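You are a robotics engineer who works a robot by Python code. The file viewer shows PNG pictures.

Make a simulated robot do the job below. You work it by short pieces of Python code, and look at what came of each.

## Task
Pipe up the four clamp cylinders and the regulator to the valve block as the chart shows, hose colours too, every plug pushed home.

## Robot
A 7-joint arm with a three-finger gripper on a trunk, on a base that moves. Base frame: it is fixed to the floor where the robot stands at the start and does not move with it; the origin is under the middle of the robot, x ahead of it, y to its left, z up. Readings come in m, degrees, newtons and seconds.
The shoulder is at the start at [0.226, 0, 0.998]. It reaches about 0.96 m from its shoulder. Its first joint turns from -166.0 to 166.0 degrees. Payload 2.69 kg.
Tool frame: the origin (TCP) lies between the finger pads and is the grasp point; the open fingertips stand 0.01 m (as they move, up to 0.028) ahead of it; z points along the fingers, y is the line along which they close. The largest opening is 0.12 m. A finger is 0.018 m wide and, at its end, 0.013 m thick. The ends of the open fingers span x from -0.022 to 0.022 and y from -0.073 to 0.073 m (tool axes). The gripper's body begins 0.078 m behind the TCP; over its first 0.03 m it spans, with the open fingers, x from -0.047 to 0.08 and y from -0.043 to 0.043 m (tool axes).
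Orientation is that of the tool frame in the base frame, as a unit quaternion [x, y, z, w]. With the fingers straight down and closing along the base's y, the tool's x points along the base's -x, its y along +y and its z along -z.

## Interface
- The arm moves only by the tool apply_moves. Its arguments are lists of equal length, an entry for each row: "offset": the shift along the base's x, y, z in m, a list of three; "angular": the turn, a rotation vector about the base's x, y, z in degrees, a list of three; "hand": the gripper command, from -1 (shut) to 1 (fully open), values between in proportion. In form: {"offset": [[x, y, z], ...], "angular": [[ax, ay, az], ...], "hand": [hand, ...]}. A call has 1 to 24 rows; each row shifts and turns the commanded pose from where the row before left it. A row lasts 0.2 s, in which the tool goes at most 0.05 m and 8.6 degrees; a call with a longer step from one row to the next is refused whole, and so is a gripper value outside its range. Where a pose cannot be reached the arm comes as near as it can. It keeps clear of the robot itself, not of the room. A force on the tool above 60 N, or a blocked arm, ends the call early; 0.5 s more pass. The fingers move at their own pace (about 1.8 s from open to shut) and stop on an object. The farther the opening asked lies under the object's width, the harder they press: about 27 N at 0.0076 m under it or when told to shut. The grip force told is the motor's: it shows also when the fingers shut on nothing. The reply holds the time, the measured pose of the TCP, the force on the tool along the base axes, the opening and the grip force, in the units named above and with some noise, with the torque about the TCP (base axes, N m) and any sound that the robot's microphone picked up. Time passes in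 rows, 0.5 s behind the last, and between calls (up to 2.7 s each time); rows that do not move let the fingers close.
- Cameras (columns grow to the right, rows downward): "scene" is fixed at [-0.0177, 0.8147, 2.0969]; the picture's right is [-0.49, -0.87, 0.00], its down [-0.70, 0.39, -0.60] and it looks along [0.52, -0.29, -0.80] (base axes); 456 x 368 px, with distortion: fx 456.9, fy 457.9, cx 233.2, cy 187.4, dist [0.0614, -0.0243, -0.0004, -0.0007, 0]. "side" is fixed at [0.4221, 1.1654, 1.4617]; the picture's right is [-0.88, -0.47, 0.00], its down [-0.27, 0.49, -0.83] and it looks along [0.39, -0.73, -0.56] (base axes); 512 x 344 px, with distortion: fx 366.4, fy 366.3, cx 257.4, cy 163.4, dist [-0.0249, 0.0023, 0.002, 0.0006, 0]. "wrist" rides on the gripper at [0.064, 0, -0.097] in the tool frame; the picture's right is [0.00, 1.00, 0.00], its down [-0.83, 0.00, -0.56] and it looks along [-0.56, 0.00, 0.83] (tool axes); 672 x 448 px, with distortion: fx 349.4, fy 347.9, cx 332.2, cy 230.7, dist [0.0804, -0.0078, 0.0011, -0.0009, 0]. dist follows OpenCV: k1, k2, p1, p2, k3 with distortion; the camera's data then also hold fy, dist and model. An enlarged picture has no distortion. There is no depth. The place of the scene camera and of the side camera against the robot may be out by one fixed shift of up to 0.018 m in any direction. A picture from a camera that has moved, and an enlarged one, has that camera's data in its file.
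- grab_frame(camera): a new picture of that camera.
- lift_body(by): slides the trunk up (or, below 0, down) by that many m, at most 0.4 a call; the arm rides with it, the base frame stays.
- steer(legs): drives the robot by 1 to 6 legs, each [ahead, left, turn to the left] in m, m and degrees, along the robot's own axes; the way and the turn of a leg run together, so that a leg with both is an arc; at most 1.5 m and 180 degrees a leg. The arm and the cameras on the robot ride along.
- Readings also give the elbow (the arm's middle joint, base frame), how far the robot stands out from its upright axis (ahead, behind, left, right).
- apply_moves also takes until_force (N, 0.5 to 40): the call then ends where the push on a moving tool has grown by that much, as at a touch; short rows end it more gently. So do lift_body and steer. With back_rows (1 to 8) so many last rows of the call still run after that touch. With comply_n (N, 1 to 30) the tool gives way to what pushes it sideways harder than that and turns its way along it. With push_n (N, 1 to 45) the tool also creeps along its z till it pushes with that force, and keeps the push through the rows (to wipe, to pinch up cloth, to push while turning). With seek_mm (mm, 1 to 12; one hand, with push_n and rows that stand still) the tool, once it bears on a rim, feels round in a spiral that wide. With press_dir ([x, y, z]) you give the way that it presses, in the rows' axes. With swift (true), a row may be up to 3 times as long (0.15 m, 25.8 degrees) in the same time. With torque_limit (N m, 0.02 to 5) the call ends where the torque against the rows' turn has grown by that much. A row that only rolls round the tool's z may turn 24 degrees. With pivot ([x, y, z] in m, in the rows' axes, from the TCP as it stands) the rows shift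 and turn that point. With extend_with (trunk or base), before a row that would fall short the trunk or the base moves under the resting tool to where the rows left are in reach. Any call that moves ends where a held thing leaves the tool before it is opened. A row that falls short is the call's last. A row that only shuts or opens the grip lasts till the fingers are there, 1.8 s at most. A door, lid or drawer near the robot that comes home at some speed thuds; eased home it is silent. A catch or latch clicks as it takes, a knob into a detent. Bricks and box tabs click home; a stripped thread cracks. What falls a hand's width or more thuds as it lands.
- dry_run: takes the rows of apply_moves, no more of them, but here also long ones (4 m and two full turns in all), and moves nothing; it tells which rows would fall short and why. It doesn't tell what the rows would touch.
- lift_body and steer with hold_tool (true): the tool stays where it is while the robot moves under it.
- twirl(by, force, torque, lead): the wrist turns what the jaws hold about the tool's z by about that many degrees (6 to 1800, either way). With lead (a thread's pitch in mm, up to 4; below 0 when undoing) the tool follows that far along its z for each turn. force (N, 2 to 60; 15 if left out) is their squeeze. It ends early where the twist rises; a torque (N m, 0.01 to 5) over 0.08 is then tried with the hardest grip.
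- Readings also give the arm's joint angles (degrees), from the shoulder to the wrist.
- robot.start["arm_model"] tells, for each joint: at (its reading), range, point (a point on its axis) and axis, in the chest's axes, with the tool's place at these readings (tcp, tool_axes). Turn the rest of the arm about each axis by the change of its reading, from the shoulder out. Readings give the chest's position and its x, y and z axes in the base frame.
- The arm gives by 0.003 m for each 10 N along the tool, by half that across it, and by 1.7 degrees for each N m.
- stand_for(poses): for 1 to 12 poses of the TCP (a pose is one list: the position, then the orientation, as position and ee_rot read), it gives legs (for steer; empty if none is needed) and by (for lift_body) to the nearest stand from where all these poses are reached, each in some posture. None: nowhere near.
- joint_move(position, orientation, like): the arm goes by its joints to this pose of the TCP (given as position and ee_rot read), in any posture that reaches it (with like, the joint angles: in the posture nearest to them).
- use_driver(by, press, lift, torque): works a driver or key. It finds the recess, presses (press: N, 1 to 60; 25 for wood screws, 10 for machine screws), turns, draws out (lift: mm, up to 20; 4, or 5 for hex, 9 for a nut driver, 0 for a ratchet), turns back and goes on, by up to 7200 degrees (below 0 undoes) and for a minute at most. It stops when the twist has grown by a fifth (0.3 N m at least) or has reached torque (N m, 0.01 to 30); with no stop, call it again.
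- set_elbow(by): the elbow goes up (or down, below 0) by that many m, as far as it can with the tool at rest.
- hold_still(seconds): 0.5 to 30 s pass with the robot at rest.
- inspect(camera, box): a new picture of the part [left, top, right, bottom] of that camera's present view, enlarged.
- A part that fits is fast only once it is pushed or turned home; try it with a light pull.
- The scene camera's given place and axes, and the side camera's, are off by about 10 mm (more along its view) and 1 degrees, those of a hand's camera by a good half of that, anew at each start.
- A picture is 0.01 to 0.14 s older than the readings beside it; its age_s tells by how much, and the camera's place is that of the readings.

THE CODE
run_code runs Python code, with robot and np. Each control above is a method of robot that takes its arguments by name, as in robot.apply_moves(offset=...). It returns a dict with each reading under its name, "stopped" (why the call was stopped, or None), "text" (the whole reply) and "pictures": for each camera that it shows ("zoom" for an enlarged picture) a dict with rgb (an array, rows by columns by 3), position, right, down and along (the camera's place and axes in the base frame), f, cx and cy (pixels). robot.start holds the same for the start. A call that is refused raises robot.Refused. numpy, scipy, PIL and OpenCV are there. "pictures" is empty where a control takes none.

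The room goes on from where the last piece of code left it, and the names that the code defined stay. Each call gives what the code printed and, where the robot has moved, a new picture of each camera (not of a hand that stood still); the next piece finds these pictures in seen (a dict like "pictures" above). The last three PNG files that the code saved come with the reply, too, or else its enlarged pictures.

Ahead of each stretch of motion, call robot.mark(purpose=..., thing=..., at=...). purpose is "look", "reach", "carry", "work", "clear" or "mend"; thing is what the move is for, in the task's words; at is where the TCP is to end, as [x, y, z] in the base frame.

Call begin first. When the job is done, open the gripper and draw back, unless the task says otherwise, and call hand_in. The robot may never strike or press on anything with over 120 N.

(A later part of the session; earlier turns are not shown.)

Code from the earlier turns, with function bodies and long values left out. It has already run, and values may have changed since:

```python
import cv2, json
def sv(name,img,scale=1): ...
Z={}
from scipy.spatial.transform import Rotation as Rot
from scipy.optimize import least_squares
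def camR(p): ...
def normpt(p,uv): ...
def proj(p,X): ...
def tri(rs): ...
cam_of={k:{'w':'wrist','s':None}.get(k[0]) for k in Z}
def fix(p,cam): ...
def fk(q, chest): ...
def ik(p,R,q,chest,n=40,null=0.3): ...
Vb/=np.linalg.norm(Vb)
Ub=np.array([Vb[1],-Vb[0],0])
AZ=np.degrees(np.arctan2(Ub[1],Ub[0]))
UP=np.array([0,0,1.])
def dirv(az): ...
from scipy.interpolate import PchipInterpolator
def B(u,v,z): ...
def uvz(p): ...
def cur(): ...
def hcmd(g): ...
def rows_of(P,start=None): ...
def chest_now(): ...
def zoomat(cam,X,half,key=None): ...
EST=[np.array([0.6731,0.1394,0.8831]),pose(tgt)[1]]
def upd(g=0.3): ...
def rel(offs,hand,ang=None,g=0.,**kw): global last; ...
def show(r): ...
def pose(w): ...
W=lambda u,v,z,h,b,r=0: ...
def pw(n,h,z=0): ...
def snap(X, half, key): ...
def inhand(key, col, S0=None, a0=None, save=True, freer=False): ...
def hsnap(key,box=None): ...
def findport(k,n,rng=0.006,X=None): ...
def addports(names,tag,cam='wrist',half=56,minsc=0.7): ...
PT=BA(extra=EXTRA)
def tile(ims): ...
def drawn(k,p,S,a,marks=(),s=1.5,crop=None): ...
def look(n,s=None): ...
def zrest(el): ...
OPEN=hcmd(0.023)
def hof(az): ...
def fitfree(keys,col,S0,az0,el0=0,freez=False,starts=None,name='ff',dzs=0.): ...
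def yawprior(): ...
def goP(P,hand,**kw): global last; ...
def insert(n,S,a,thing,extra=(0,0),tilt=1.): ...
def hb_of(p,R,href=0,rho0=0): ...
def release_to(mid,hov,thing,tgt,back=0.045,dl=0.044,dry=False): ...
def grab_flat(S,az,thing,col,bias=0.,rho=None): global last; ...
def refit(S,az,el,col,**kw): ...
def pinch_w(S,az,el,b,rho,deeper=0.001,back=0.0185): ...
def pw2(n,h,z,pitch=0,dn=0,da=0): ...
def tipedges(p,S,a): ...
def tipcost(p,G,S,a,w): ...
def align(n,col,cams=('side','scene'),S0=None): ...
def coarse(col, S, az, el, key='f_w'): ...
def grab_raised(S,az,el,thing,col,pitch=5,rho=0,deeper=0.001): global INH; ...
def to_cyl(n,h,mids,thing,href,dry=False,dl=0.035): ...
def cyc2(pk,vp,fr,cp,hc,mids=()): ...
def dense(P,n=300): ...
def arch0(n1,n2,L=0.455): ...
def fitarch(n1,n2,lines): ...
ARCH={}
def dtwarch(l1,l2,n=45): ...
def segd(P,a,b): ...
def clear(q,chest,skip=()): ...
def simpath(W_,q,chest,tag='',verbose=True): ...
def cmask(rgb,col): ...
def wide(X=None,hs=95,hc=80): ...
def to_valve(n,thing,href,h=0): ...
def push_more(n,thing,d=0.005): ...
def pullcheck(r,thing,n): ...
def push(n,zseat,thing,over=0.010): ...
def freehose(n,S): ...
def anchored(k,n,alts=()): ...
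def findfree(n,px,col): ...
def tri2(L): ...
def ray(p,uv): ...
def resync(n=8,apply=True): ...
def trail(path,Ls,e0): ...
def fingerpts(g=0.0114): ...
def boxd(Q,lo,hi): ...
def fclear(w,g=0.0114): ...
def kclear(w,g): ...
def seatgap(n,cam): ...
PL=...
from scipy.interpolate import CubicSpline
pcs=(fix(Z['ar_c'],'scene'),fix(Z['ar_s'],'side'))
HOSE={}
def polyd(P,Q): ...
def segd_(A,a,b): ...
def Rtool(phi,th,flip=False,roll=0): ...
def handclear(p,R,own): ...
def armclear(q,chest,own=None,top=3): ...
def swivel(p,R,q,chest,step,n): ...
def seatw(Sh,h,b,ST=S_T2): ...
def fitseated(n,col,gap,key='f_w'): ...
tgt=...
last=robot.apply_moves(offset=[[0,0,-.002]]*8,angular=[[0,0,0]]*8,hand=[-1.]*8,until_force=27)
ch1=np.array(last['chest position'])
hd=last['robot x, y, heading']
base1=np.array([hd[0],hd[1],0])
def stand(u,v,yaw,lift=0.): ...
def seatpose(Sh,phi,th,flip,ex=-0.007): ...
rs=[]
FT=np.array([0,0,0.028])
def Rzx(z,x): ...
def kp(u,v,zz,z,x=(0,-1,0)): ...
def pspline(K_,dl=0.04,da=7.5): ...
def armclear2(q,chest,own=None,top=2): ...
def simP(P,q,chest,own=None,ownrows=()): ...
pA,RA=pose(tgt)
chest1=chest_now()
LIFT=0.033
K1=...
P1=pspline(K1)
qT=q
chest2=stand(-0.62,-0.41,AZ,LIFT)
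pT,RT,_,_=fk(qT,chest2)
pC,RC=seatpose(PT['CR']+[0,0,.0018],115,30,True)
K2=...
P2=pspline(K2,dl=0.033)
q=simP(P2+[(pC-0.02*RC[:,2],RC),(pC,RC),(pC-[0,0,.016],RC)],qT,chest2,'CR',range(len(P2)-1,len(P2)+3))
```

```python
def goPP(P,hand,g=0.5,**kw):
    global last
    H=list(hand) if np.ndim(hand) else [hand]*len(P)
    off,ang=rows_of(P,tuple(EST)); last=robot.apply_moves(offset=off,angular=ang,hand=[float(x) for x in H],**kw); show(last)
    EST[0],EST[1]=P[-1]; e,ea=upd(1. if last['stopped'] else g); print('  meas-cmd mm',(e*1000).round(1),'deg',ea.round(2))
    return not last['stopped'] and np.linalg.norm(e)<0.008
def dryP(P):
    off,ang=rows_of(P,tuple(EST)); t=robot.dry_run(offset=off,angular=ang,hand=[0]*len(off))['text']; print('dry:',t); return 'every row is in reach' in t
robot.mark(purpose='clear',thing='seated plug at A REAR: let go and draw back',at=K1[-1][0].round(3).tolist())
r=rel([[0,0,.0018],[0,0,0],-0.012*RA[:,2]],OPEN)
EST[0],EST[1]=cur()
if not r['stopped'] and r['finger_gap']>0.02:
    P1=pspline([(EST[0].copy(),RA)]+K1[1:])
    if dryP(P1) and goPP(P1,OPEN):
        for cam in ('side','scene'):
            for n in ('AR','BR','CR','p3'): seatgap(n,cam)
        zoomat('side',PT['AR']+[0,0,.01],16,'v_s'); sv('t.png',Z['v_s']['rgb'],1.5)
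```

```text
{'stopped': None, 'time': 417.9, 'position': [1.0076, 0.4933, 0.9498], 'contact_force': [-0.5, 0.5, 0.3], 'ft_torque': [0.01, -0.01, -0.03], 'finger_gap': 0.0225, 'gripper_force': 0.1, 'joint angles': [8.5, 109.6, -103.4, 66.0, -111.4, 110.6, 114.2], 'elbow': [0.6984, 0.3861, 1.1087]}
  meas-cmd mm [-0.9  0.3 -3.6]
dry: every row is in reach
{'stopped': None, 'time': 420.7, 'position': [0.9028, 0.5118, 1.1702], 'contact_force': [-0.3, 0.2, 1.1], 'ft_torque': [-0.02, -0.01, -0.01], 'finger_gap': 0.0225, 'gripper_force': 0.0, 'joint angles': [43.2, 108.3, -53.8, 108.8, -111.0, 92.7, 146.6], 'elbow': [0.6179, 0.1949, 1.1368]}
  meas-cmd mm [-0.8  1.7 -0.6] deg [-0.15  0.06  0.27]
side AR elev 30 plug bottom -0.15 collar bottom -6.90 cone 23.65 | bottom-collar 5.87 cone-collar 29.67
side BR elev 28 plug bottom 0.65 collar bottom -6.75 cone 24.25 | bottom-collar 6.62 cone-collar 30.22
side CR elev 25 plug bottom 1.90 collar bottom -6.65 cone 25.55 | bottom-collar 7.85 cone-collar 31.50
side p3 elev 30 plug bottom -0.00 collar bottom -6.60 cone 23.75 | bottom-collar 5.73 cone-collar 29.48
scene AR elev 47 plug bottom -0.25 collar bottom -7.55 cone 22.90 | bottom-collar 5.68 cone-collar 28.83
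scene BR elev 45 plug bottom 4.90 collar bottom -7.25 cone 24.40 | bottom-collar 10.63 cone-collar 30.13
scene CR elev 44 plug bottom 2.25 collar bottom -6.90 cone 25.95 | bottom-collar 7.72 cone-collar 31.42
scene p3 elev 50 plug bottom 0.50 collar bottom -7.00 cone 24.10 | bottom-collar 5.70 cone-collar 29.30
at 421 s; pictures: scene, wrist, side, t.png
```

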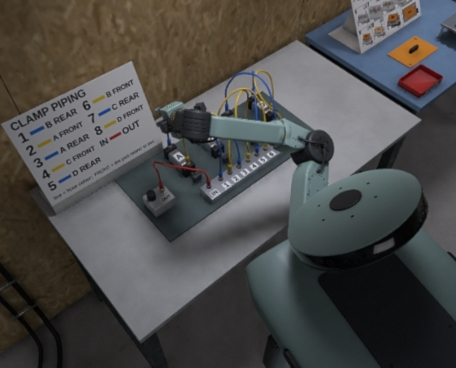

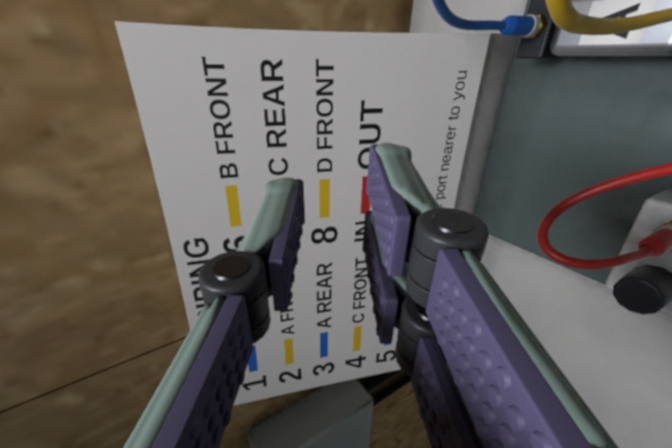

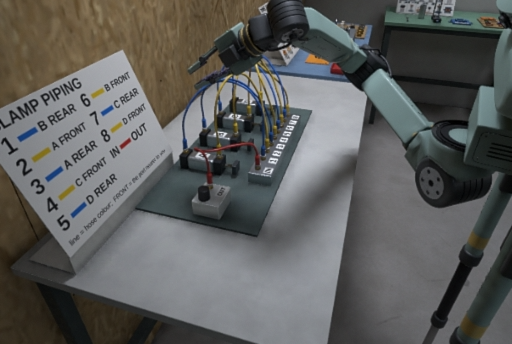

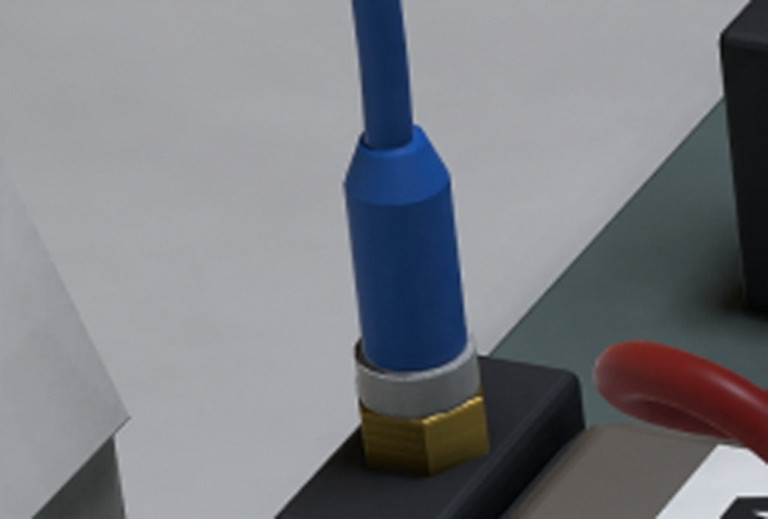

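```python
qT=np.array(last['joint angles']); chest1=chest_now(); yaw=chest1[1]; hd=last['robot x, y, heading']
sh=B(-0.395,-0.39,0); b2=sh[:2]-0.229*dirv(yaw)[:2]; D=b2-np.array(hd[:2]); print('base to',b2,uvz(np.r_[b2,0]),'delta',D)
chest2=(np.array(chest1[0])+np.r_[D,LIFT],yaw)
for s in np.linspace(0,1,11):
    ch=(np.array(chest1[0])+np.r_[s*D,LIFT],yaw); p,R,_,_=fk(qT,ch); print(uvz(p+R@FT).round(3),armclear2(qT,ch))
def planCR(pT,RT):
    pC,RC=seatpose(PT['CR']+[0,0,.002],118,31,True)
    K2=[(pT,RT),kp(0.222,-0.335,1.13,(.5,.12,-.85),(.15,-1,0)),kp(0.242,-0.314,1.04,(.03,.33,-.93),(.35,-1,0)),kp(0.231,-0.293,0.985,(-.16,.42,-.89),(.4,-.8,-.45)),(pC-0.04*RC[:,2],RC)]
    return pspline(K2,dl=0.03),pC,RC
pT,RT,_,_=fk(qT,chest2); P2,pC,RC=planCR(pT,RT)
q=simP(P2+[(pC-0.02*RC[:,2],RC),(pC,RC)],qT,chest2,'CR',range(len(P2)-1,len(P2)+3)); print(armclear2(q,chest2,'CR',6))
```

```text
base to [ 0.26646944 -0.02737014] [-0.6196 -0.3454  0.    ] delta [ 0.13686944 -0.42877014]
[0.13  0.061 1.188] [(0.089, 'fing-AF'), (0.089, 'tip-AF')]
[0.135 0.017 1.188] [(0.064, 'fing-AF'), (0.064, 'tip-AF')]
[ 0.14  -0.028  1.188] [(0.049, 'fing-AF'), (0.053, 'tip-AF')]
[ 0.146 -0.073  1.188] [(0.049, 'fing-AF'), (0.059, 'tip-AF')]
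[ 0.151 -0.117  1.188] [(0.061, 'fing-BF'), (0.064, 'fing-AF')]
[ 0.157 -0.162  1.188] [(0.047, 'fing-BF'), (0.057, 'tip-BF')]
[ 0.162 -0.207  1.188] [(0.047, 'fing-BF'), (0.057, 'fing-CF')]
[ 0.168 -0.252  1.188] [(0.059, 'fing-BF'), (0.064, 'fing-CF')]
[ 0.173 -0.296  1.188] [(0.06, 'tip-CR'), (0.062, 'fing-CR')]
[ 0.178 -0.341  1.188] [(0.066, 'fing-CR'), (0.07, 'tip-CR')]
[ 0.184 -0.386  1.188] [(0.079, 'fing-DF'), (0.082, 'tip-DF')]
0 [ 0.195 -0.37   1.176] 0.0000 [  39.  108.  -54.  103. -107.   94.  142.] elb 1.16 [(0.07, 'fing-DF'), (0.073, 'tip-DF')]
1 [ 0.205 -0.357  1.163] 0.0000 [  36.  108.  -55.   97. -102.   94.  137.] elb 1.16 [(0.062, 'fing-DF'), (0.067, 'fing-CR')]
2 [ 0.214 -0.345  1.148] 0.0000 [ 33. 108. -57.  91. -98.  95. 132.] elb 1.16 [(0.056, 'fing-DF'), (0.058, 'fing-CR')]
3 [ 0.221 -0.336  1.132] 0.0000 [ 30. 108. -59.  84. -93.  96. 127.] elb 1.16 [(0.05, 'fing-CR'), (0.052, 'fing-DF')]
4 [ 0.227 -0.33   1.116] 0.0000 [ 27. 107. -60.  78. -89.  97. 122.] elb 1.16 [(0.044, 'fing-CR'), (0.047, 'tip-DR')]
5 [ 0.232 -0.326  1.097] 0.0000 [ 25. 107. -63.  71. -84.  99. 116.] elb 1.15 [(0.04, 'fing-CR'), (0.04, 'tip-DR')]
6 [ 0.237 -0.322  1.077] 0.0000 [ 22. 106. -65.  63. -80. 100. 111.] elb 1.15 [(0.032, 'fing-DR'), (0.035, 'tip-DR')]
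7 [ 0.241 -0.318  1.055] 0.0000 [ 18. 106. -68.  55. -76. 102. 105.] elb 1.14 [(0.025, 'fing-DR'), (0.034, 'fing-CR')]
8 [ 0.242 -0.311  1.03 ] 0.0000 [ 14. 105. -71.  47. -72. 105.  99.] elb 1.13 [(0.021, 'fing-DR'), (0.03, 'fing-CR')]
9 [ 0.236 -0.301  1.004] 0.0000 [ 13. 103. -73.  44. -68. 106.  95.] elb 1.12 [(0.02, 'fing-DR'), (0.023, 'fing-CR')]
10 [ 0.23 -0.29  0.98] 0.0000 [ 11. 101. -76.  42. -64. 106.  92.] elb 1.11 [(0.015, 'fing-CR'), (0.015, 'tip-CR')]
11 [ 0.222 -0.277  0.956] 0.0000 [ 10.  99. -78.  40. -61. 107.  90.] elb 1.09 [(0.02, 'hand-DR'), (0.024, 'fing-DR')]
12 [ 0.218 -0.268  0.939] 0.0000 [ 12.  98. -80.  45. -59. 103.  92.] elb 1.09 [(0.013, 'hand-DR'), (0.03, 'fing-DR')]
13 [ 0.213 -0.259  0.922] 0.0000 [ 13.  97. -82.  49. -58. 100.  93.] elb 1.08 [(0.011, 'hand-DR'), (0.02, 'hand-CR')]
[(0.011, 'hand-DR'), (0.02, 'hand-CR'), (0.027, 'fore-DF'), (0.032, 'cam-DR'), (0.04, 'fing-DR'), (0.042, 'fore-DR')]
at 421 s; pictures: none, as the robot has not moved
```

```python
robot.mark(purpose='mend',thing='blue plug at C REAR stands 2 mm proud: reach it to push it fully home',at=pC.round(3).tolist())
last=robot.lift_body(by=LIFT); show(last); print(last['chest position'])
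if not last['stopped'] and last['position'][2]>1.195:
    c_,s_=np.cos(np.radians(yaw)),np.sin(np.radians(yaw))
    last=robot.steer(legs=[[float(c_*D[0]+s_*D[1]),float(-s_*D[0]+c_*D[1]),0]]); show(last); print(last['robot x, y, heading'],last['chest position'],last['text'][:300])
    EST[0],EST[1]=cur(); P2,pC,RC=planCR(EST[0].copy(),EST[1].copy())
    q=simP(P2+[(pC,RC)],np.array(last['joint angles']),chest_now(),'CR',range(len(P2)-1,len(P2)+3)); dryP(P2+[(pC,RC),(pC-[0,0,.017],RC)])
```

```text
{'stopped': None, 'time': 421.7, 'position': [0.9041, 0.5124, 1.2024], 'contact_force': [-0.9, 0.1, 0.2], 'ft_torque': [0.0, 0.03, 0.0], 'finger_gap': 0.023, 'gripper_force': 0.1, 'joint angles': [43.1, 108.5, -53.8, 108.5, -111.0, 92.9, 146.5], 'elbow': [0.6196, 0.1954, 1.1629]}
[0.2556, 0.4055, 1.0291]
{'stopped': None, 'time': 425.8, 'position': [1.0396, 0.0704, 1.2029], 'contact_force': [0.4, 0.5, 0.5], 'ft_torque': [-0.04, 0.04, -0.03], 'finger_gap': 0.0223, 'gripper_force': 0.1, 'joint angles': [43.0, 108.5, -53.8, 108.3, -111.0, 92.8, 146.4], 'elbow': [0.7494, -0.2434, 1.1644]}
[0.2643, -0.0275, -0.8] [0.3901, -0.0301, 1.0299] time: 425.8
position: [1.0396, 0.0704, 1.2029]
ee_rot: [0.664, -0.584, 0.333, -0.327]
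contact_force: [0.4, 0.5, 0.5]
ft_torque: [-0.04, 0.04, -0.03]
finger_gap: 0.0223
gripper_force: 0.1
joint angles: [43.0, 108.5, -53.8, 108.3, -111.0, 92.8, 146.4]
elbow: [0.7494, -0.2434, 1.1644]
trunk travel left
0 [ 0.193 -0.378  1.176] 0.0000 [  39.  108.  -54.  103. -107.   94.  142.] elb 1.16 [(0.071, 'fing-DF'), (0.075, 'tip-DF')]
1 [ 0.204 -0.361  1.163] 0.0000 [  35.  108.  -56.   96. -102.   94.  137.] elb 1.16 [(0.063, 'fing-DF'), (0.067, 'tip-DF')]
2 [ 0.213 -0.347  1.148] 0.0000 [ 32. 108. -57.  90. -98.  95. 132.] elb 1.16 [(0.056, 'fing-DF'), (0.059, 'fing-CR')]
3 [ 0.221 -0.336  1.133] 0.0000 [ 29. 108. -59.  83. -94.  96. 127.] elb 1.16 [(0.051, 'fing-CR'), (0.052, 'fing-DF')]
4 [ 0.227 -0.33   1.116] 0.0000 [ 26. 108. -61.  77. -89.  97. 122.] elb 1.15 [(0.044, 'fing-CR'), (0.048, 'tip-CR')]
5 [ 0.232 -0.326  1.098] 0.0000 [ 23. 107. -63.  70. -85.  99. 116.] elb 1.15 [(0.04, 'fing-CR'), (0.04, 'tip-DR')]
6 [ 0.237 -0.322  1.078] 0.0000 [ 20. 107. -65.  62. -81. 101. 111.] elb 1.15 [(0.032, 'fing-DR'), (0.035, 'tip-DR')]
7 [ 0.241 -0.318  1.056] 0.0000 [ 16. 106. -68.  54. -77. 103. 105.] elb 1.14 [(0.025, 'fing-DR'), (0.034, 'fing-CR')]
8 [ 0.242 -0.311  1.03 ] 0.0000 [ 13. 105. -71.  46. -73. 105.  99.] elb 1.13 [(0.021, 'fing-DR'), (0.03, 'fing-CR')]
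9 [ 0.236 -0.301  1.004] 0.0000 [ 11. 103. -73.  42. -69. 106.  95.] elb 1.12 [(0.02, 'fing-DR'), (0.023, 'fing-CR')]
10 [ 0.23 -0.29  0.98] 0.0000 [  9. 101. -76.  40. -65. 107.  92.] elb 1.11 [(0.015, 'fing-CR'), (0.015, 'tip-CR')]
11 [ 0.222 -0.277  0.956] 0.0000 [  8.  99. -78.  38. -62. 107.  90.] elb 1.09 [(0.02, 'hand-DR'), (0.024, 'fing-DR')]
12 [ 0.213 -0.259  0.922] 0.0000 [ 11.  96. -80.  47. -60. 101.  94.] elb 1.08 [(0.011, 'hand-DR'), (0.02, 'hand-CR')]
dry: every row is in reach
at 426 s; pictures: scene, wrist, side
```

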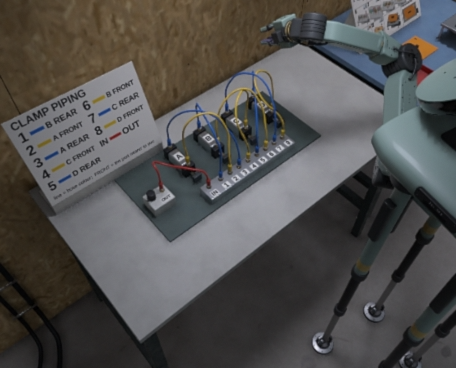

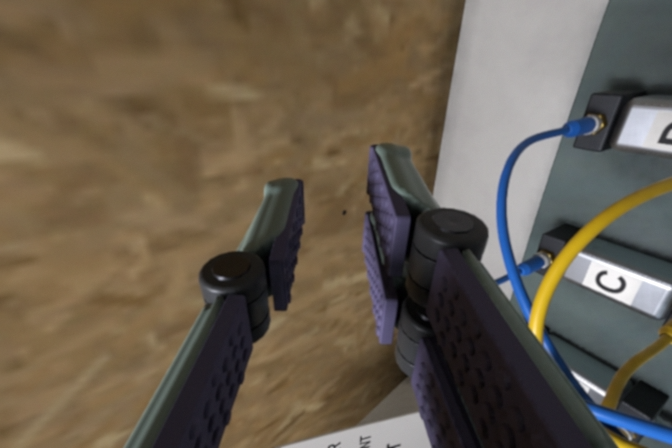

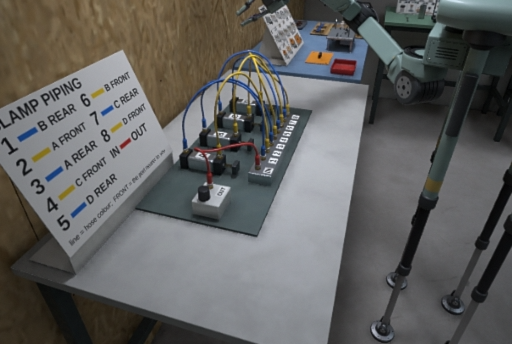

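```python
Z['wf']=robot.grab_frame(camera='wrist')['pictures']['wrist']; cam_of['wf']='wrist'; p=fix(Z['wf'],'wrist')
im=cv2.resize(np.ascontiguousarray(Z['wf']['rgb']),None,fx=2,fy=2,interpolation=cv2.INTER_CUBIC)
for k in ('CR','DR','DF','CF'):
    C=HOSE[k]; Xc=(C-p['position'])@camR(p).T; m=(Xc[:,2]>0.03)&(np.hypot(Xc[:,0],Xc[:,1])<1.3*Xc[:,2])
    for u_ in proj(p,C[m]): cv2.circle(im,(int(u_[0]*2),int(u_[1]*2)),2,(255,0,255),-1)
for n in ('CR','DR','CF'):
    u_=proj(p,PT[n])[0]*2; cv2.drawMarker(im,(int(u_[0]),int(u_[1])),(0,255,0),cv2.MARKER_CROSS,14,1)
sv('t.png',im[:,600:],1)
snap(PT['DR']+[0,0,.01],45,'dr_w'); sv('dr.png',drawn('dr_w',fix(Z['dr_w'],'wrist'),PT['DR'],-UP,[],1.5,crop=300))
```

```text
at 426 s; pictures: t.png, dr.png
```

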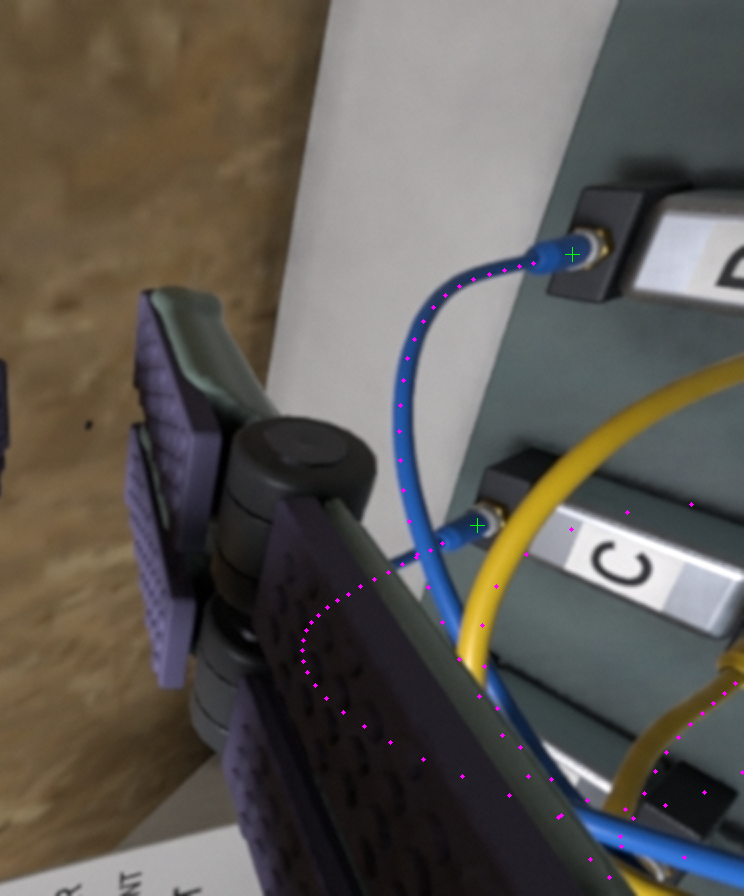

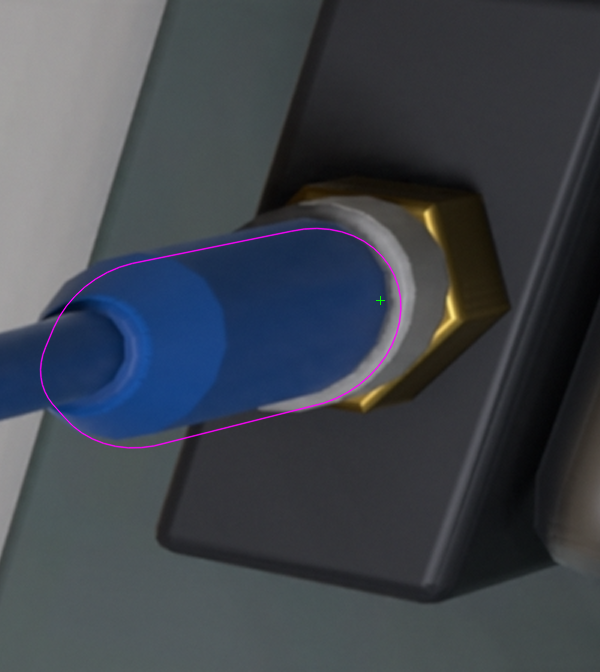

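```python
k='DF'; n1,n2,L,c1,c2=PL[k]
ow=(np.array([(744,372),(680,395),(620,430),(560,485),(510,555),(480,620),(470,670),(635,887)],float)+[600,0]-.5)/2; pw_=fix(Z['wf'],'wrist')
obs=[(np.array(c,float)-.5)/2 for c in (c1,c2)]; best=None
A0=dense(arch0(n1,n2,L),200); s=np.r_[0,np.cumsum(np.linalg.norm(np.diff(A0,axis=0),axis=1))]; K0=np.stack([np.interp(np.linspace(0,s[-1],9),s,A0[:,i]) for i in range(3)],1)
def curve(x): return CubicSpline(np.linspace(0,1,9),np.r_[K0[:1],K0[1:-1]+x.reshape(-1,3)/1e3,K0[-1:]],bc_type=((1,UP*L),(1,-UP*L)))(np.linspace(0,1,49))
def res(x):
    C=curve(x); dl=np.linalg.norm(np.diff(C,axis=0),axis=1); Xc=(C-pw_['position'])@camR(pw_).T; nn_=Xc[:,:2]/np.maximum(Xc[:,2:],0.01)
    return np.concatenate([polyd(obs[0],proj(pcs[0],C)),0.3*polyd(obs[1],proj(pcs[1],C)),0.6*polyd(proj(pcs[0],C),obs[0]),0.15*polyd(proj(pcs[1],C),obs[1]),polyd(normpt(pw_,ow),nn_)*120,(dl-0.462/48)*1500,np.diff(C,2,axis=0).ravel()*300])
rng=np.random.default_rng(0)
for t_ in range(6):
    x0=(np.outer(np.sin(np.linspace(0,np.pi,9))[1:-1],(60*Ub+20*Vb-20*UP)*rng.uniform(0.3,1.5))+rng.normal(0,8,(7,3))).ravel(); r_=least_squares(res,x0,x_scale=5,max_nfev=60)
    if best is None or r_.cost<best.cost: best=r_
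C=curve(best.x); HOSE['DF']=C; ARCH['DF']=dense(C,150); print(best.cost,np.array([uvz(c) for c in C[::4]]).round(3))
q=simP(P2+[(pC,RC)],np.array(last['joint angles']),chest_now(),'CR',range(len(P2)-1,len(P2)+3)); print(armclear2(q,chest_now(),'CR',6))
```

```text
389.05786054268975 [[ 0.11  -0.39   0.946]
 [ 0.132 -0.374  0.969]
 [ 0.153 -0.352  0.994]
 [ 0.151 -0.34   1.034]
 [ 0.146 -0.331  1.072]
 [ 0.129 -0.325  1.108]
 [ 0.099 -0.325  1.127]
 [ 0.069 -0.331  1.104]
 [ 0.058 -0.322  1.065]
 [ 0.057 -0.308  1.029]
 [ 0.035 -0.324  1.002]
 [ 0.01  -0.337  0.971]
 [-0.    -0.337  0.933]]
0 [ 0.193 -0.378  1.176] 0.0000 [  39.  108.  -54.  103. -107.   94.  142.] elb 1.16 [(0.064, 'fing-DF'), (0.076, 'tip-DF')]
1 [ 0.204 -0.361  1.163] 0.0000 [  35.  108.  -56.   96. -102.   94.  137.] elb 1.16 [(0.058, 'fing-DF'), (0.069, 'fing-CR')]
2 [ 0.213 -0.347  1.148] 0.0000 [ 32. 108. -57.  90. -98.  95. 132.] elb 1.16 [(0.054, 'fing-DF'), (0.059, 'fing-CR')]
3 [ 0.221 -0.336  1.133] 0.0000 [ 29. 108. -59.  83. -94.  96. 127.] elb 1.16 [(0.051, 'fing-CR'), (0.051, 'fing-DF')]
4 [ 0.227 -0.33   1.116] 0.0000 [ 26. 108. -61.  77. -89.  97. 122.] elb 1.15 [(0.044, 'fing-CR'), (0.048, 'tip-CR')]
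5 [ 0.232 -0.326  1.098] 0.0000 [ 23. 107. -63.  70. -85.  99. 116.] elb 1.15 [(0.04, 'fing-CR'), (0.04, 'tip-DR')]
6 [ 0.237 -0.322  1.078] 0.0000 [ 20. 107. -65.  62. -81. 101. 111.] elb 1.15 [(0.032, 'fing-DR'), (0.035, 'tip-DR')]
7 [ 0.241 -0.318  1.056] 0.0000 [ 16. 106. -68.  54. -77. 103. 105.] elb 1.14 [(0.025, 'fing-DR'), (0.034, 'fing-CR')]
8 [ 0.242 -0.311  1.03 ] 0.0000 [ 13. 105. -71.  46. -73. 105.  99.] elb 1.13 [(0.021, 'fing-DR'), (0.03, 'fing-CR')]
9 [ 0.236 -0.301  1.004] 0.0000 [ 11. 103. -73.  42. -69. 106.  95.] elb 1.12 [(0.02, 'fing-DR'), (0.023, 'fing-CR')]
10 [ 0.23 -0.29  0.98] 0.0000 [  9. 101. -76.  40. -65. 107.  92.] elb 1.11 [(0.015, 'fing-CR'), (0.015, 'tip-CR')]
11 [ 0.222 -0.277  0.956] 0.0000 [  8.  99. -78.  38. -62. 107.  90.] elb 1.09 [(0.02, 'hand-DR'), (0.024, 'fing-DR')]
12 [ 0.213 -0.259  0.922] 0.0000 [ 11.  96. -80.  47. -60. 101.  94.] elb 1.08 [(0.011, 'hand-DR'), (0.02, 'hand-CR')]
[(0.011, 'hand-DR'), (0.02, 'hand-CR'), (0.032, 'cam-DR'), (0.04, 'fing-DR'), (0.04, 'fore-DR'), (0.045, 'hand-DF')]
at 426 s; pictures: none, as the robot has not moved
```

```python
c1=np.array(PL['DF'][3],float); t_=np.linspace(0,len(c1)-1,200); cs=(CubicSpline(np.arange(len(c1)),c1)(t_)-.5)/2
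for o in ow[:-1]:
    r0=ray(pw_,o); E=[tri([r0,ray(pcs[0],c)]) for c in cs]; e=np.array([x[1][0] for x in E])
    loc=[i for i in range(1,199) if e[i]<e[i-1] and e[i]<e[i+1] and e[i]<0.004]
    print(o.round(0),[(round(t_[i],1),uvz(E[i][0]).round(3).tolist()) for i in loc])
zoomat('side',B(.09,-.33,1.03),50,'d_s'); zoomat('scene',B(.09,-.33,1.03),48,'d_c'); sv('d_s.png',Z['d_s']['rgb'],2); sv('d_c.png',Z['d_c']['rgb'],2)
```

```text
[672. 186.] [(np.float64(2.0), [0.126, -0.391, 1.042]), (np.float64(7.6), [0.143, -0.368, 0.951])]
[640. 197.] [(np.float64(2.4), [0.13, -0.388, 1.058]), (np.float64(7.3), [0.151, -0.361, 0.969])]
[610. 215.] [(np.float64(2.9), [0.134, -0.381, 1.07]), (np.float64(6.9), [0.156, -0.353, 0.992])]
[580. 242.] [(np.float64(3.3), [0.137, -0.37, 1.082]), (np.float64(6.4), [0.156, -0.342, 1.022])]
[555. 277.] [(np.float64(3.8), [0.137, -0.354, 1.094]), (np.float64(5.9), [0.15, -0.332, 1.055])]
[540. 310.] [(np.float64(4.1), [0.136, -0.341, 1.102]), (np.float64(5.4), [0.142, -0.327, 1.083])]
[535. 335.] [(np.float64(4.4), [0.133, -0.331, 1.108]), (np.float64(5.1), [0.136, -0.323, 1.098])]
at 426 s; pictures: d_s.png, d_c.png
```

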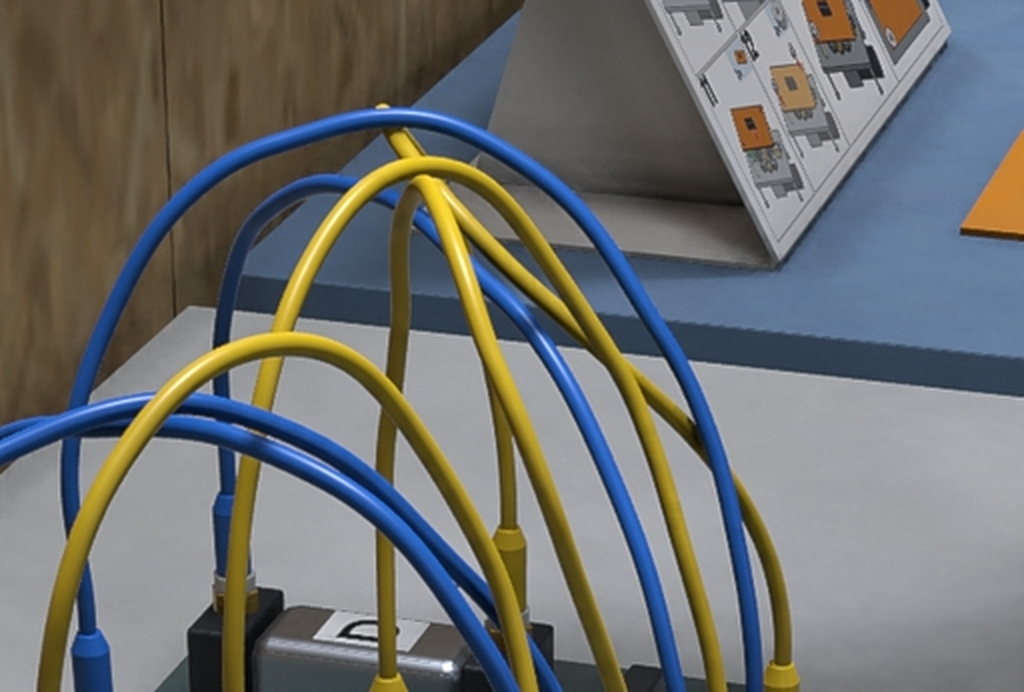

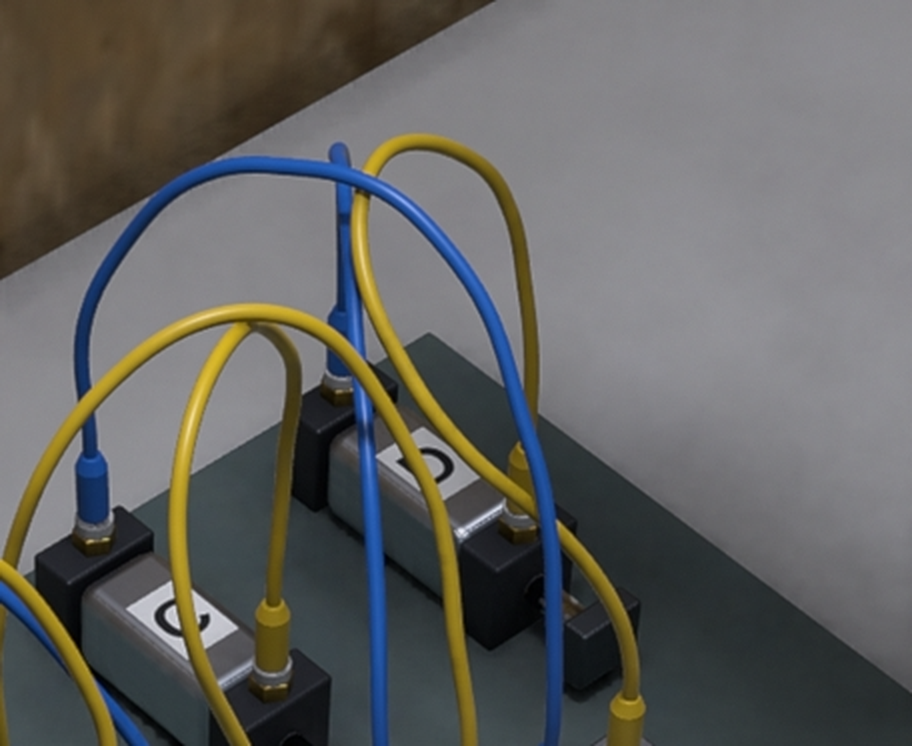

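```python
ARCH['DF']=dense([B(*x) for x in [(.1104,-.39,.946),(.115,-.392,.995),(.126,-.391,1.042),(.134,-.381,1.07),(.137,-.354,1.094),(.133,-.331,1.108),(.112,-.305,1.10),(.07,-.295,1.06),(.03,-.315,1.01),(0,-.337,.933)]],150)
q=np.array(last['joint angles']); cl=[]
for i,(p,R) in enumerate(P2+[(pC,RC),(pC-[0,0,.003],RC)]):
    q,e,pts=ik(p,R,q,chest_now(),12,0.5); cl.append([c for c in armclear2(q,chest_now(),'CR',80) if c[1].endswith('DF')][0])
print(cl)
if min(c[0] for c in cl)>0.015:
    ok=goPP(P2,OPEN); print(armclear2(np.array(last['joint angles']),chest_now(),'CR',5))
    snap(PT['CR']+[0,0,.012],110,'f_w'); Sh,x,scr=fitseated('CR','b',0.002)
    zoomat('side',PT['CR']+[0,0,.12],60,'d_s'); zoomat('scene',PT['CR']+[0,0,.12],55,'d_c'); sv('d.png',tile([cv2.resize(np.ascontiguousarray(Z[k]['rgb']),None,fx=1.5,fy=1.5) for k in ('d_s','d_c')]))
```

```text
[(0.067, 'fing-DF'), (0.058, 'fing-DF'), (0.052, 'fing-DF'), (0.048, 'fing-DF'), (0.046, 'fing-DF'), (0.047, 'fing-DF'), (0.05, 'fing-DF'), (0.056, 'fing-DF'), (0.063, 'fing-DF'), (0.067, 'fing-DF'), (0.061, 'fore-DF'), (0.039, 'fore-DF'), (0.018, 'fore-DF'), (0.018, 'fore-DF')]
{'stopped': None, 'time': 428.7, 'position': [1.0917, 0.1863, 0.9803], 'contact_force': [0.2, -0.9, 1.0], 'ft_torque': [0.02, -0.02, 0.04], 'finger_gap': 0.0223, 'gripper_force': 0.1, 'joint angles': [6.0, 95.4, -66.3, 36.8, -73.4, 111.1, 91.1], 'elbow': [0.8476, -0.0423, 1.075]}
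  meas-cmd mm [ 1.8 -0.2  0.3] deg [-0.3  -0.01  0.12]
[(0.021, 'hand-DR'), (0.026, 'fing-DR'), (0.03, 'fore-DF'), (0.043, 'hand-CR'), (0.046, 'cam-DR')]
seated fit du,dv [-1.13  1.3 ] score 0.43
at 429 s; pictures: scene, wrist, side, t.png, d.png
```

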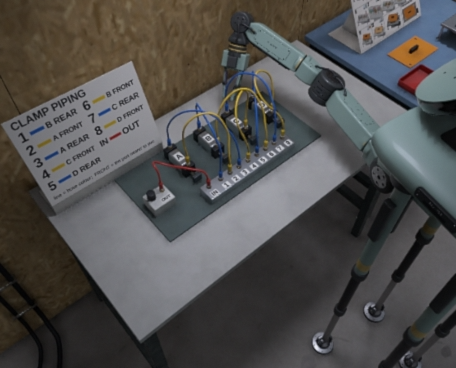

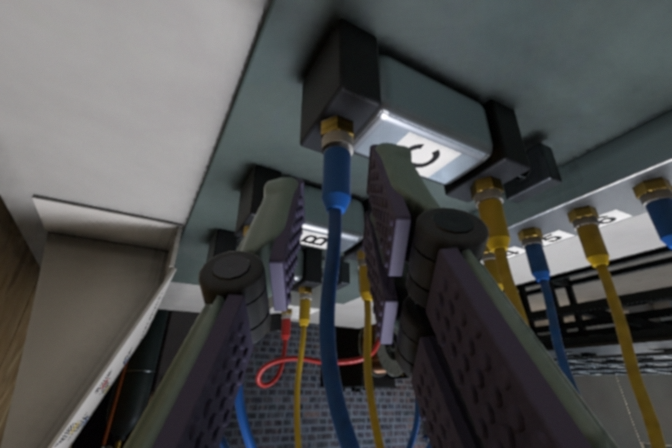

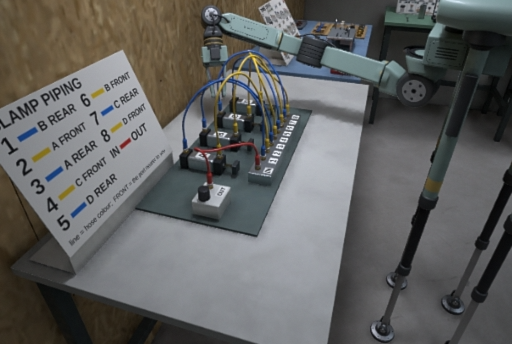

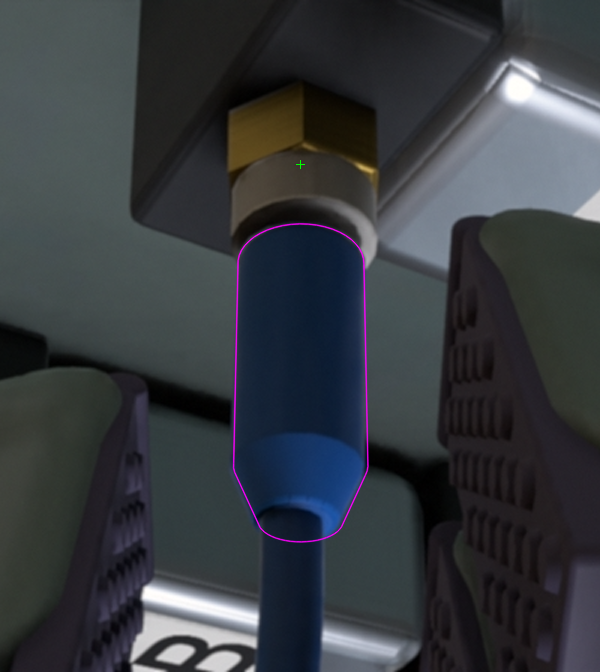

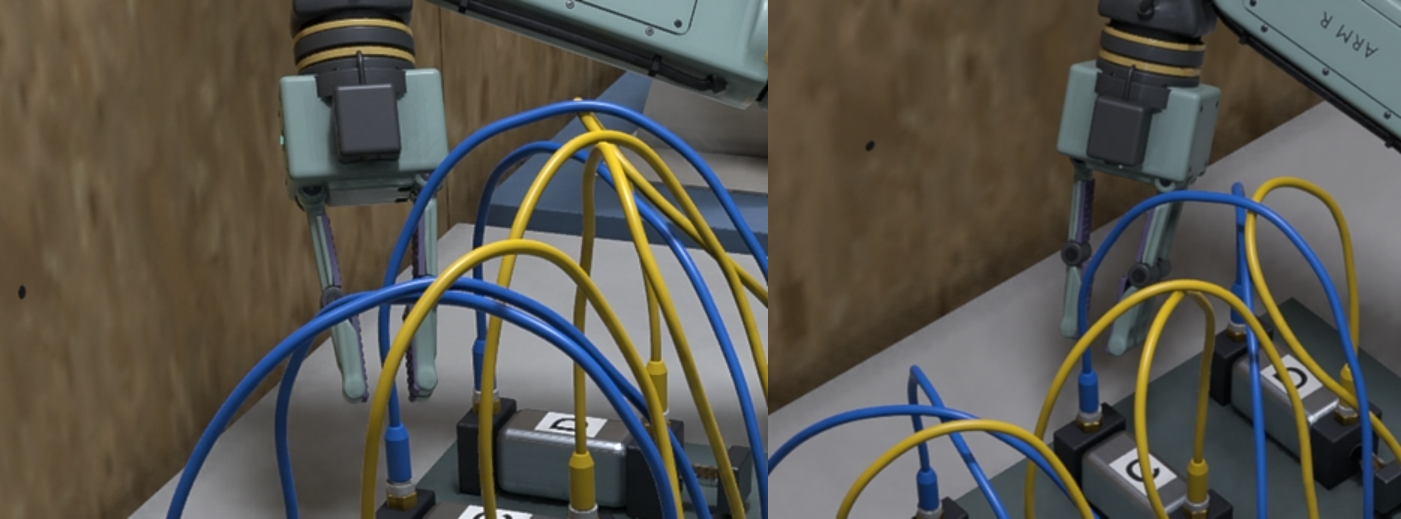

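```python
pC,RC=seatpose(Sh,118,31,True); q=np.array(last['joint angles'])
for d_ in (.03,.02,.01,0): q,e,pts=ik(pC-d_*RC[:,2],RC,q,chest_now(),12,0.)
c=armclear2(q,chest_now(),'CR',5); print(q.round(0),c)
robot.mark(purpose='mend',thing='blue plug at C REAR: grip it',at=pC.round(3).tolist())
if min([x[0] for x in c if x[1].startswith('fore')]+[1])<0.008:
    last=robot.set_elbow(by=0.04); show(last)
    e,ea=upd(0.5); snap(PT['CR']+[0,0,.012],110,'f_w'); Sh,x,scr=fitseated('CR','b',0.002); pC,RC=seatpose(Sh,118,31,True)
bk=lambda d: (pC-d*RC[:,2],RC)
ok=goPP([bk(.026),bk(.013)],OPEN,g=0.2)
if ok:
    ok=goPP([bk(.007),bk(.003),bk(.001)]+[bk(0)]*5,[OPEN]*4+[hcmd(.017),-1,-1,-1],g=0.3,until_force=12)
    hsnap('g0',[257,100,415,300]); sv('g0.png',Z['g0']['rgb'],1.5); print(ok)
```

```text
[  9.  91. -66.  48. -73. 107.  97.] [(0.008, 'fore-DF'), (0.011, 'hand-DR'), (0.018, 'hand-CR'), (0.031, 'cam-DR'), (0.033, 'fore-DR')]
{'stopped': None, 'time': 429.5, 'position': [1.0799, 0.199, 0.9568], 'contact_force': [0.7, 0.0, 0.0], 'ft_torque': [0.0, 0.02, 0.0], 'finger_gap': 0.0225, 'gripper_force': 0.0, 'joint angles': [8.7, 92.0, -66.3, 45.4, -73.1, 107.7, 95.2], 'elbow': [0.8496, -0.058, 1.0545]}
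  meas-cmd mm [ 0.1  0.6 -0.1] deg [-0.05 -0.26  0.02]
{'stopped': None, 'time': 431.6, 'position': [1.0757, 0.2038, 0.9455], 'contact_force': [0.2, 0.8, -0.3], 'ft_torque': [0.02, 0.01, -0.01], 'finger_gap': 0.0133, 'gripper_force': 27.0, 'joint angles': [9.5, 90.6, -66.6, 48.3, -73.2, 106.5, 96.6], 'elbow': [0.8474, -0.067, 1.0474]}
  >> mean force: [-0.17, -0.23, 0.12]
  meas-cmd mm [ 0.1  0.2 -0.2] deg [ 0.24 -0.24  0.03]
True
at 432 s; pictures: scene, wrist, side, g0.png
```

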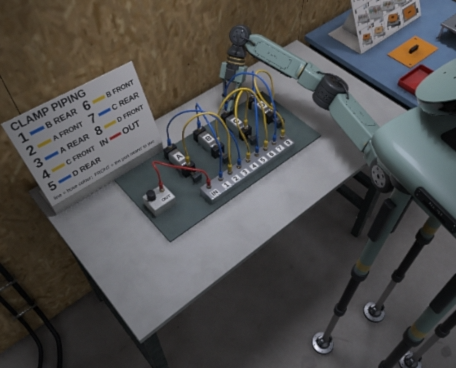

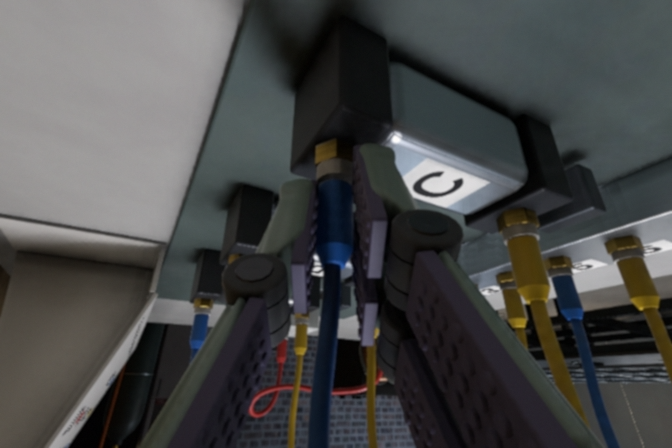

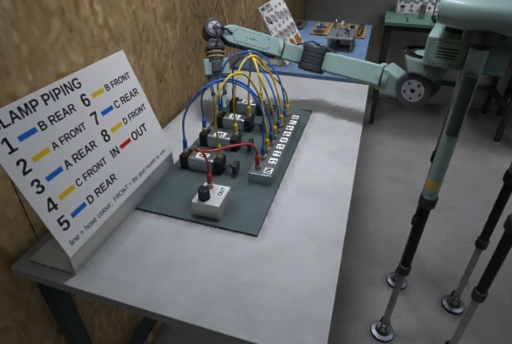

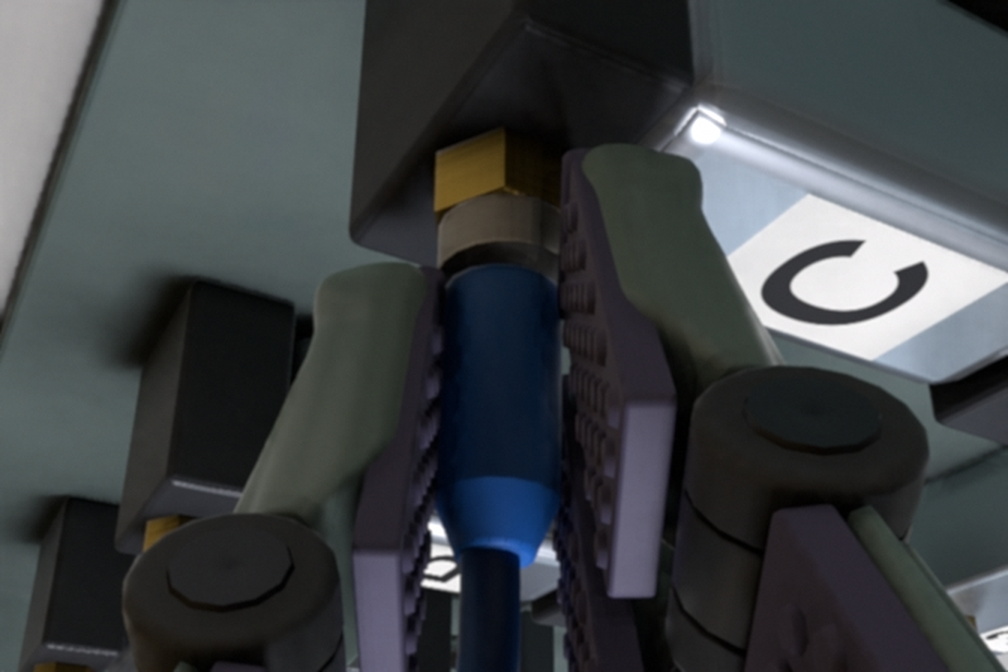

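```python
robot.mark(purpose='work',thing='blue plug at C REAR: push fully home',at=(EST[0]-[0,0,.002]).round(3).tolist())
zs0=EST[0].copy()
last=robot.apply_moves(offset=[[0,0,-.002]]*9,angular=[[0,0,0]]*9,hand=[-1.]*9,until_force=27); show(last); print(last['text'][-400:] if 'heard' in last['text'] else '')
hsnap('g1_',[257,100,415,300])
sv('g1.png',tile([cv2.resize(np.ascontiguousarray(Z[k]['rgb'][60:400,220:450]),None,fx=2.2,fy=2.2,interpolation=cv2.INTER_CUBIC) for k in ('g0','g1_')]))
print((np.array(last['position'])-zs0)*1e3)
```

```text
{'stopped': "stopped in row 9: the force on the tool changed by as much as was asked; the commanded pose now lies on the row's line, as far along as the tool got", 'time': 434.2, 'position': [1.0739, 0.2038, 0.944], 'contact_force': [-1.0, -1.8, 3.3], 'ft_torque': [-0.02, 0.04, 0.0], 'finger_gap': 0.0129, 'gripper_force': 27.2, 'joint angles': [9.5, 90.5, -66.6, 48.1, -72.8, 106.4, 96.2], 'elbow': [0.8512, -0.0653, 1.048]}
  >> stopped in row 9: the force on the tool changed by as much as was asked; the commanded pose now lies on the row's line, as far along as the tool got

[-1.72488619  0.14387288 -1.65123382]
at 434 s; pictures: scene, wrist, side, g1.png
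```

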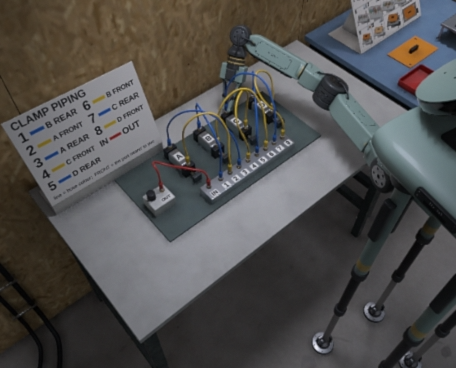

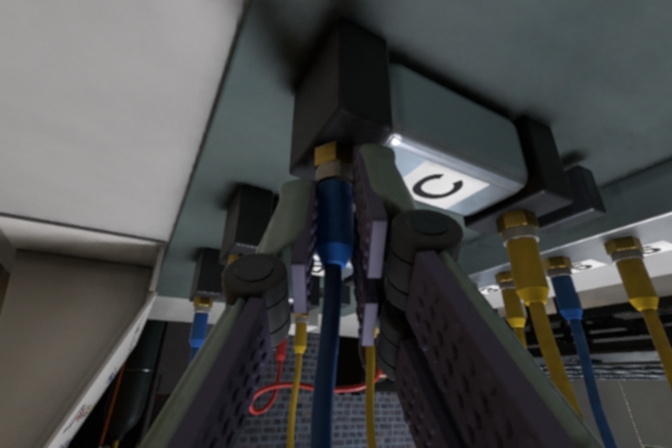

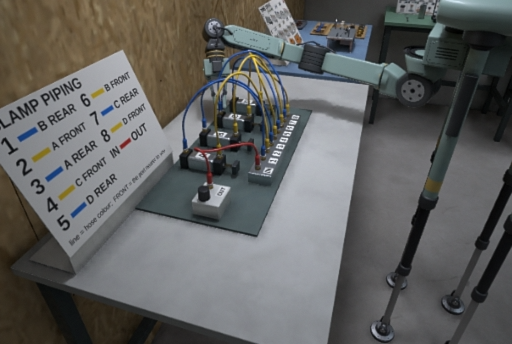

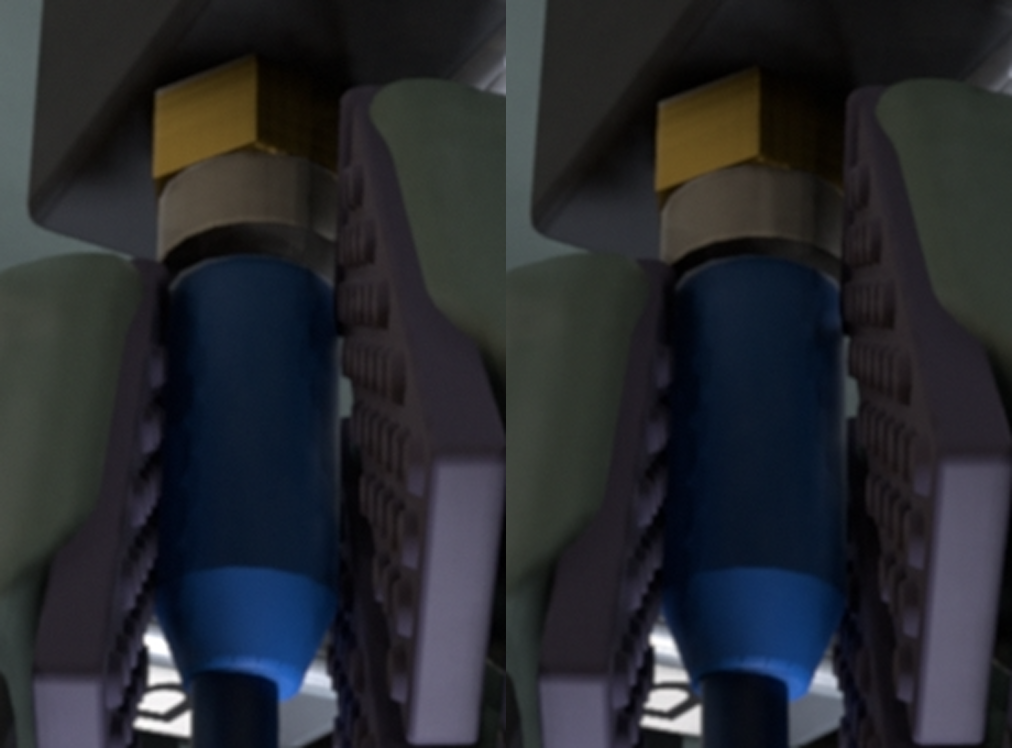

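```python
for cam in ('side','scene'): seatgap('CR',cam)
zoomat('side',PT['CR']+[0,0,.008],12,'d_s'); zoomat('scene',PT['CR']+[0,0,.008],14,'d_c'); sv('d.png',tile([np.clip(cv2.resize(np.ascontiguousarray(Z[k]['rgb']),None,fx=1.5,fy=1.5)*1.4,0,255).astype(np.uint8) for k in ('d_s','d_c')]))
hsnap('g2_',[290,135,380,215]); sv('g2.png',np.clip(Z['g2_']['rgb']*2.0,0,255).astype(np.uint8),1.5)
```

```text
side CR elev 25 plug bottom 1.10 collar bottom -6.65 cone 24.75 | bottom-collar 7.05 cone-collar 30.70
scene CR elev 44 plug bottom -0.65 collar bottom -6.85 cone 24.95 | bottom-collar 4.77 cone-collar 30.37
at 434 s; pictures: d.png, g2.png
```

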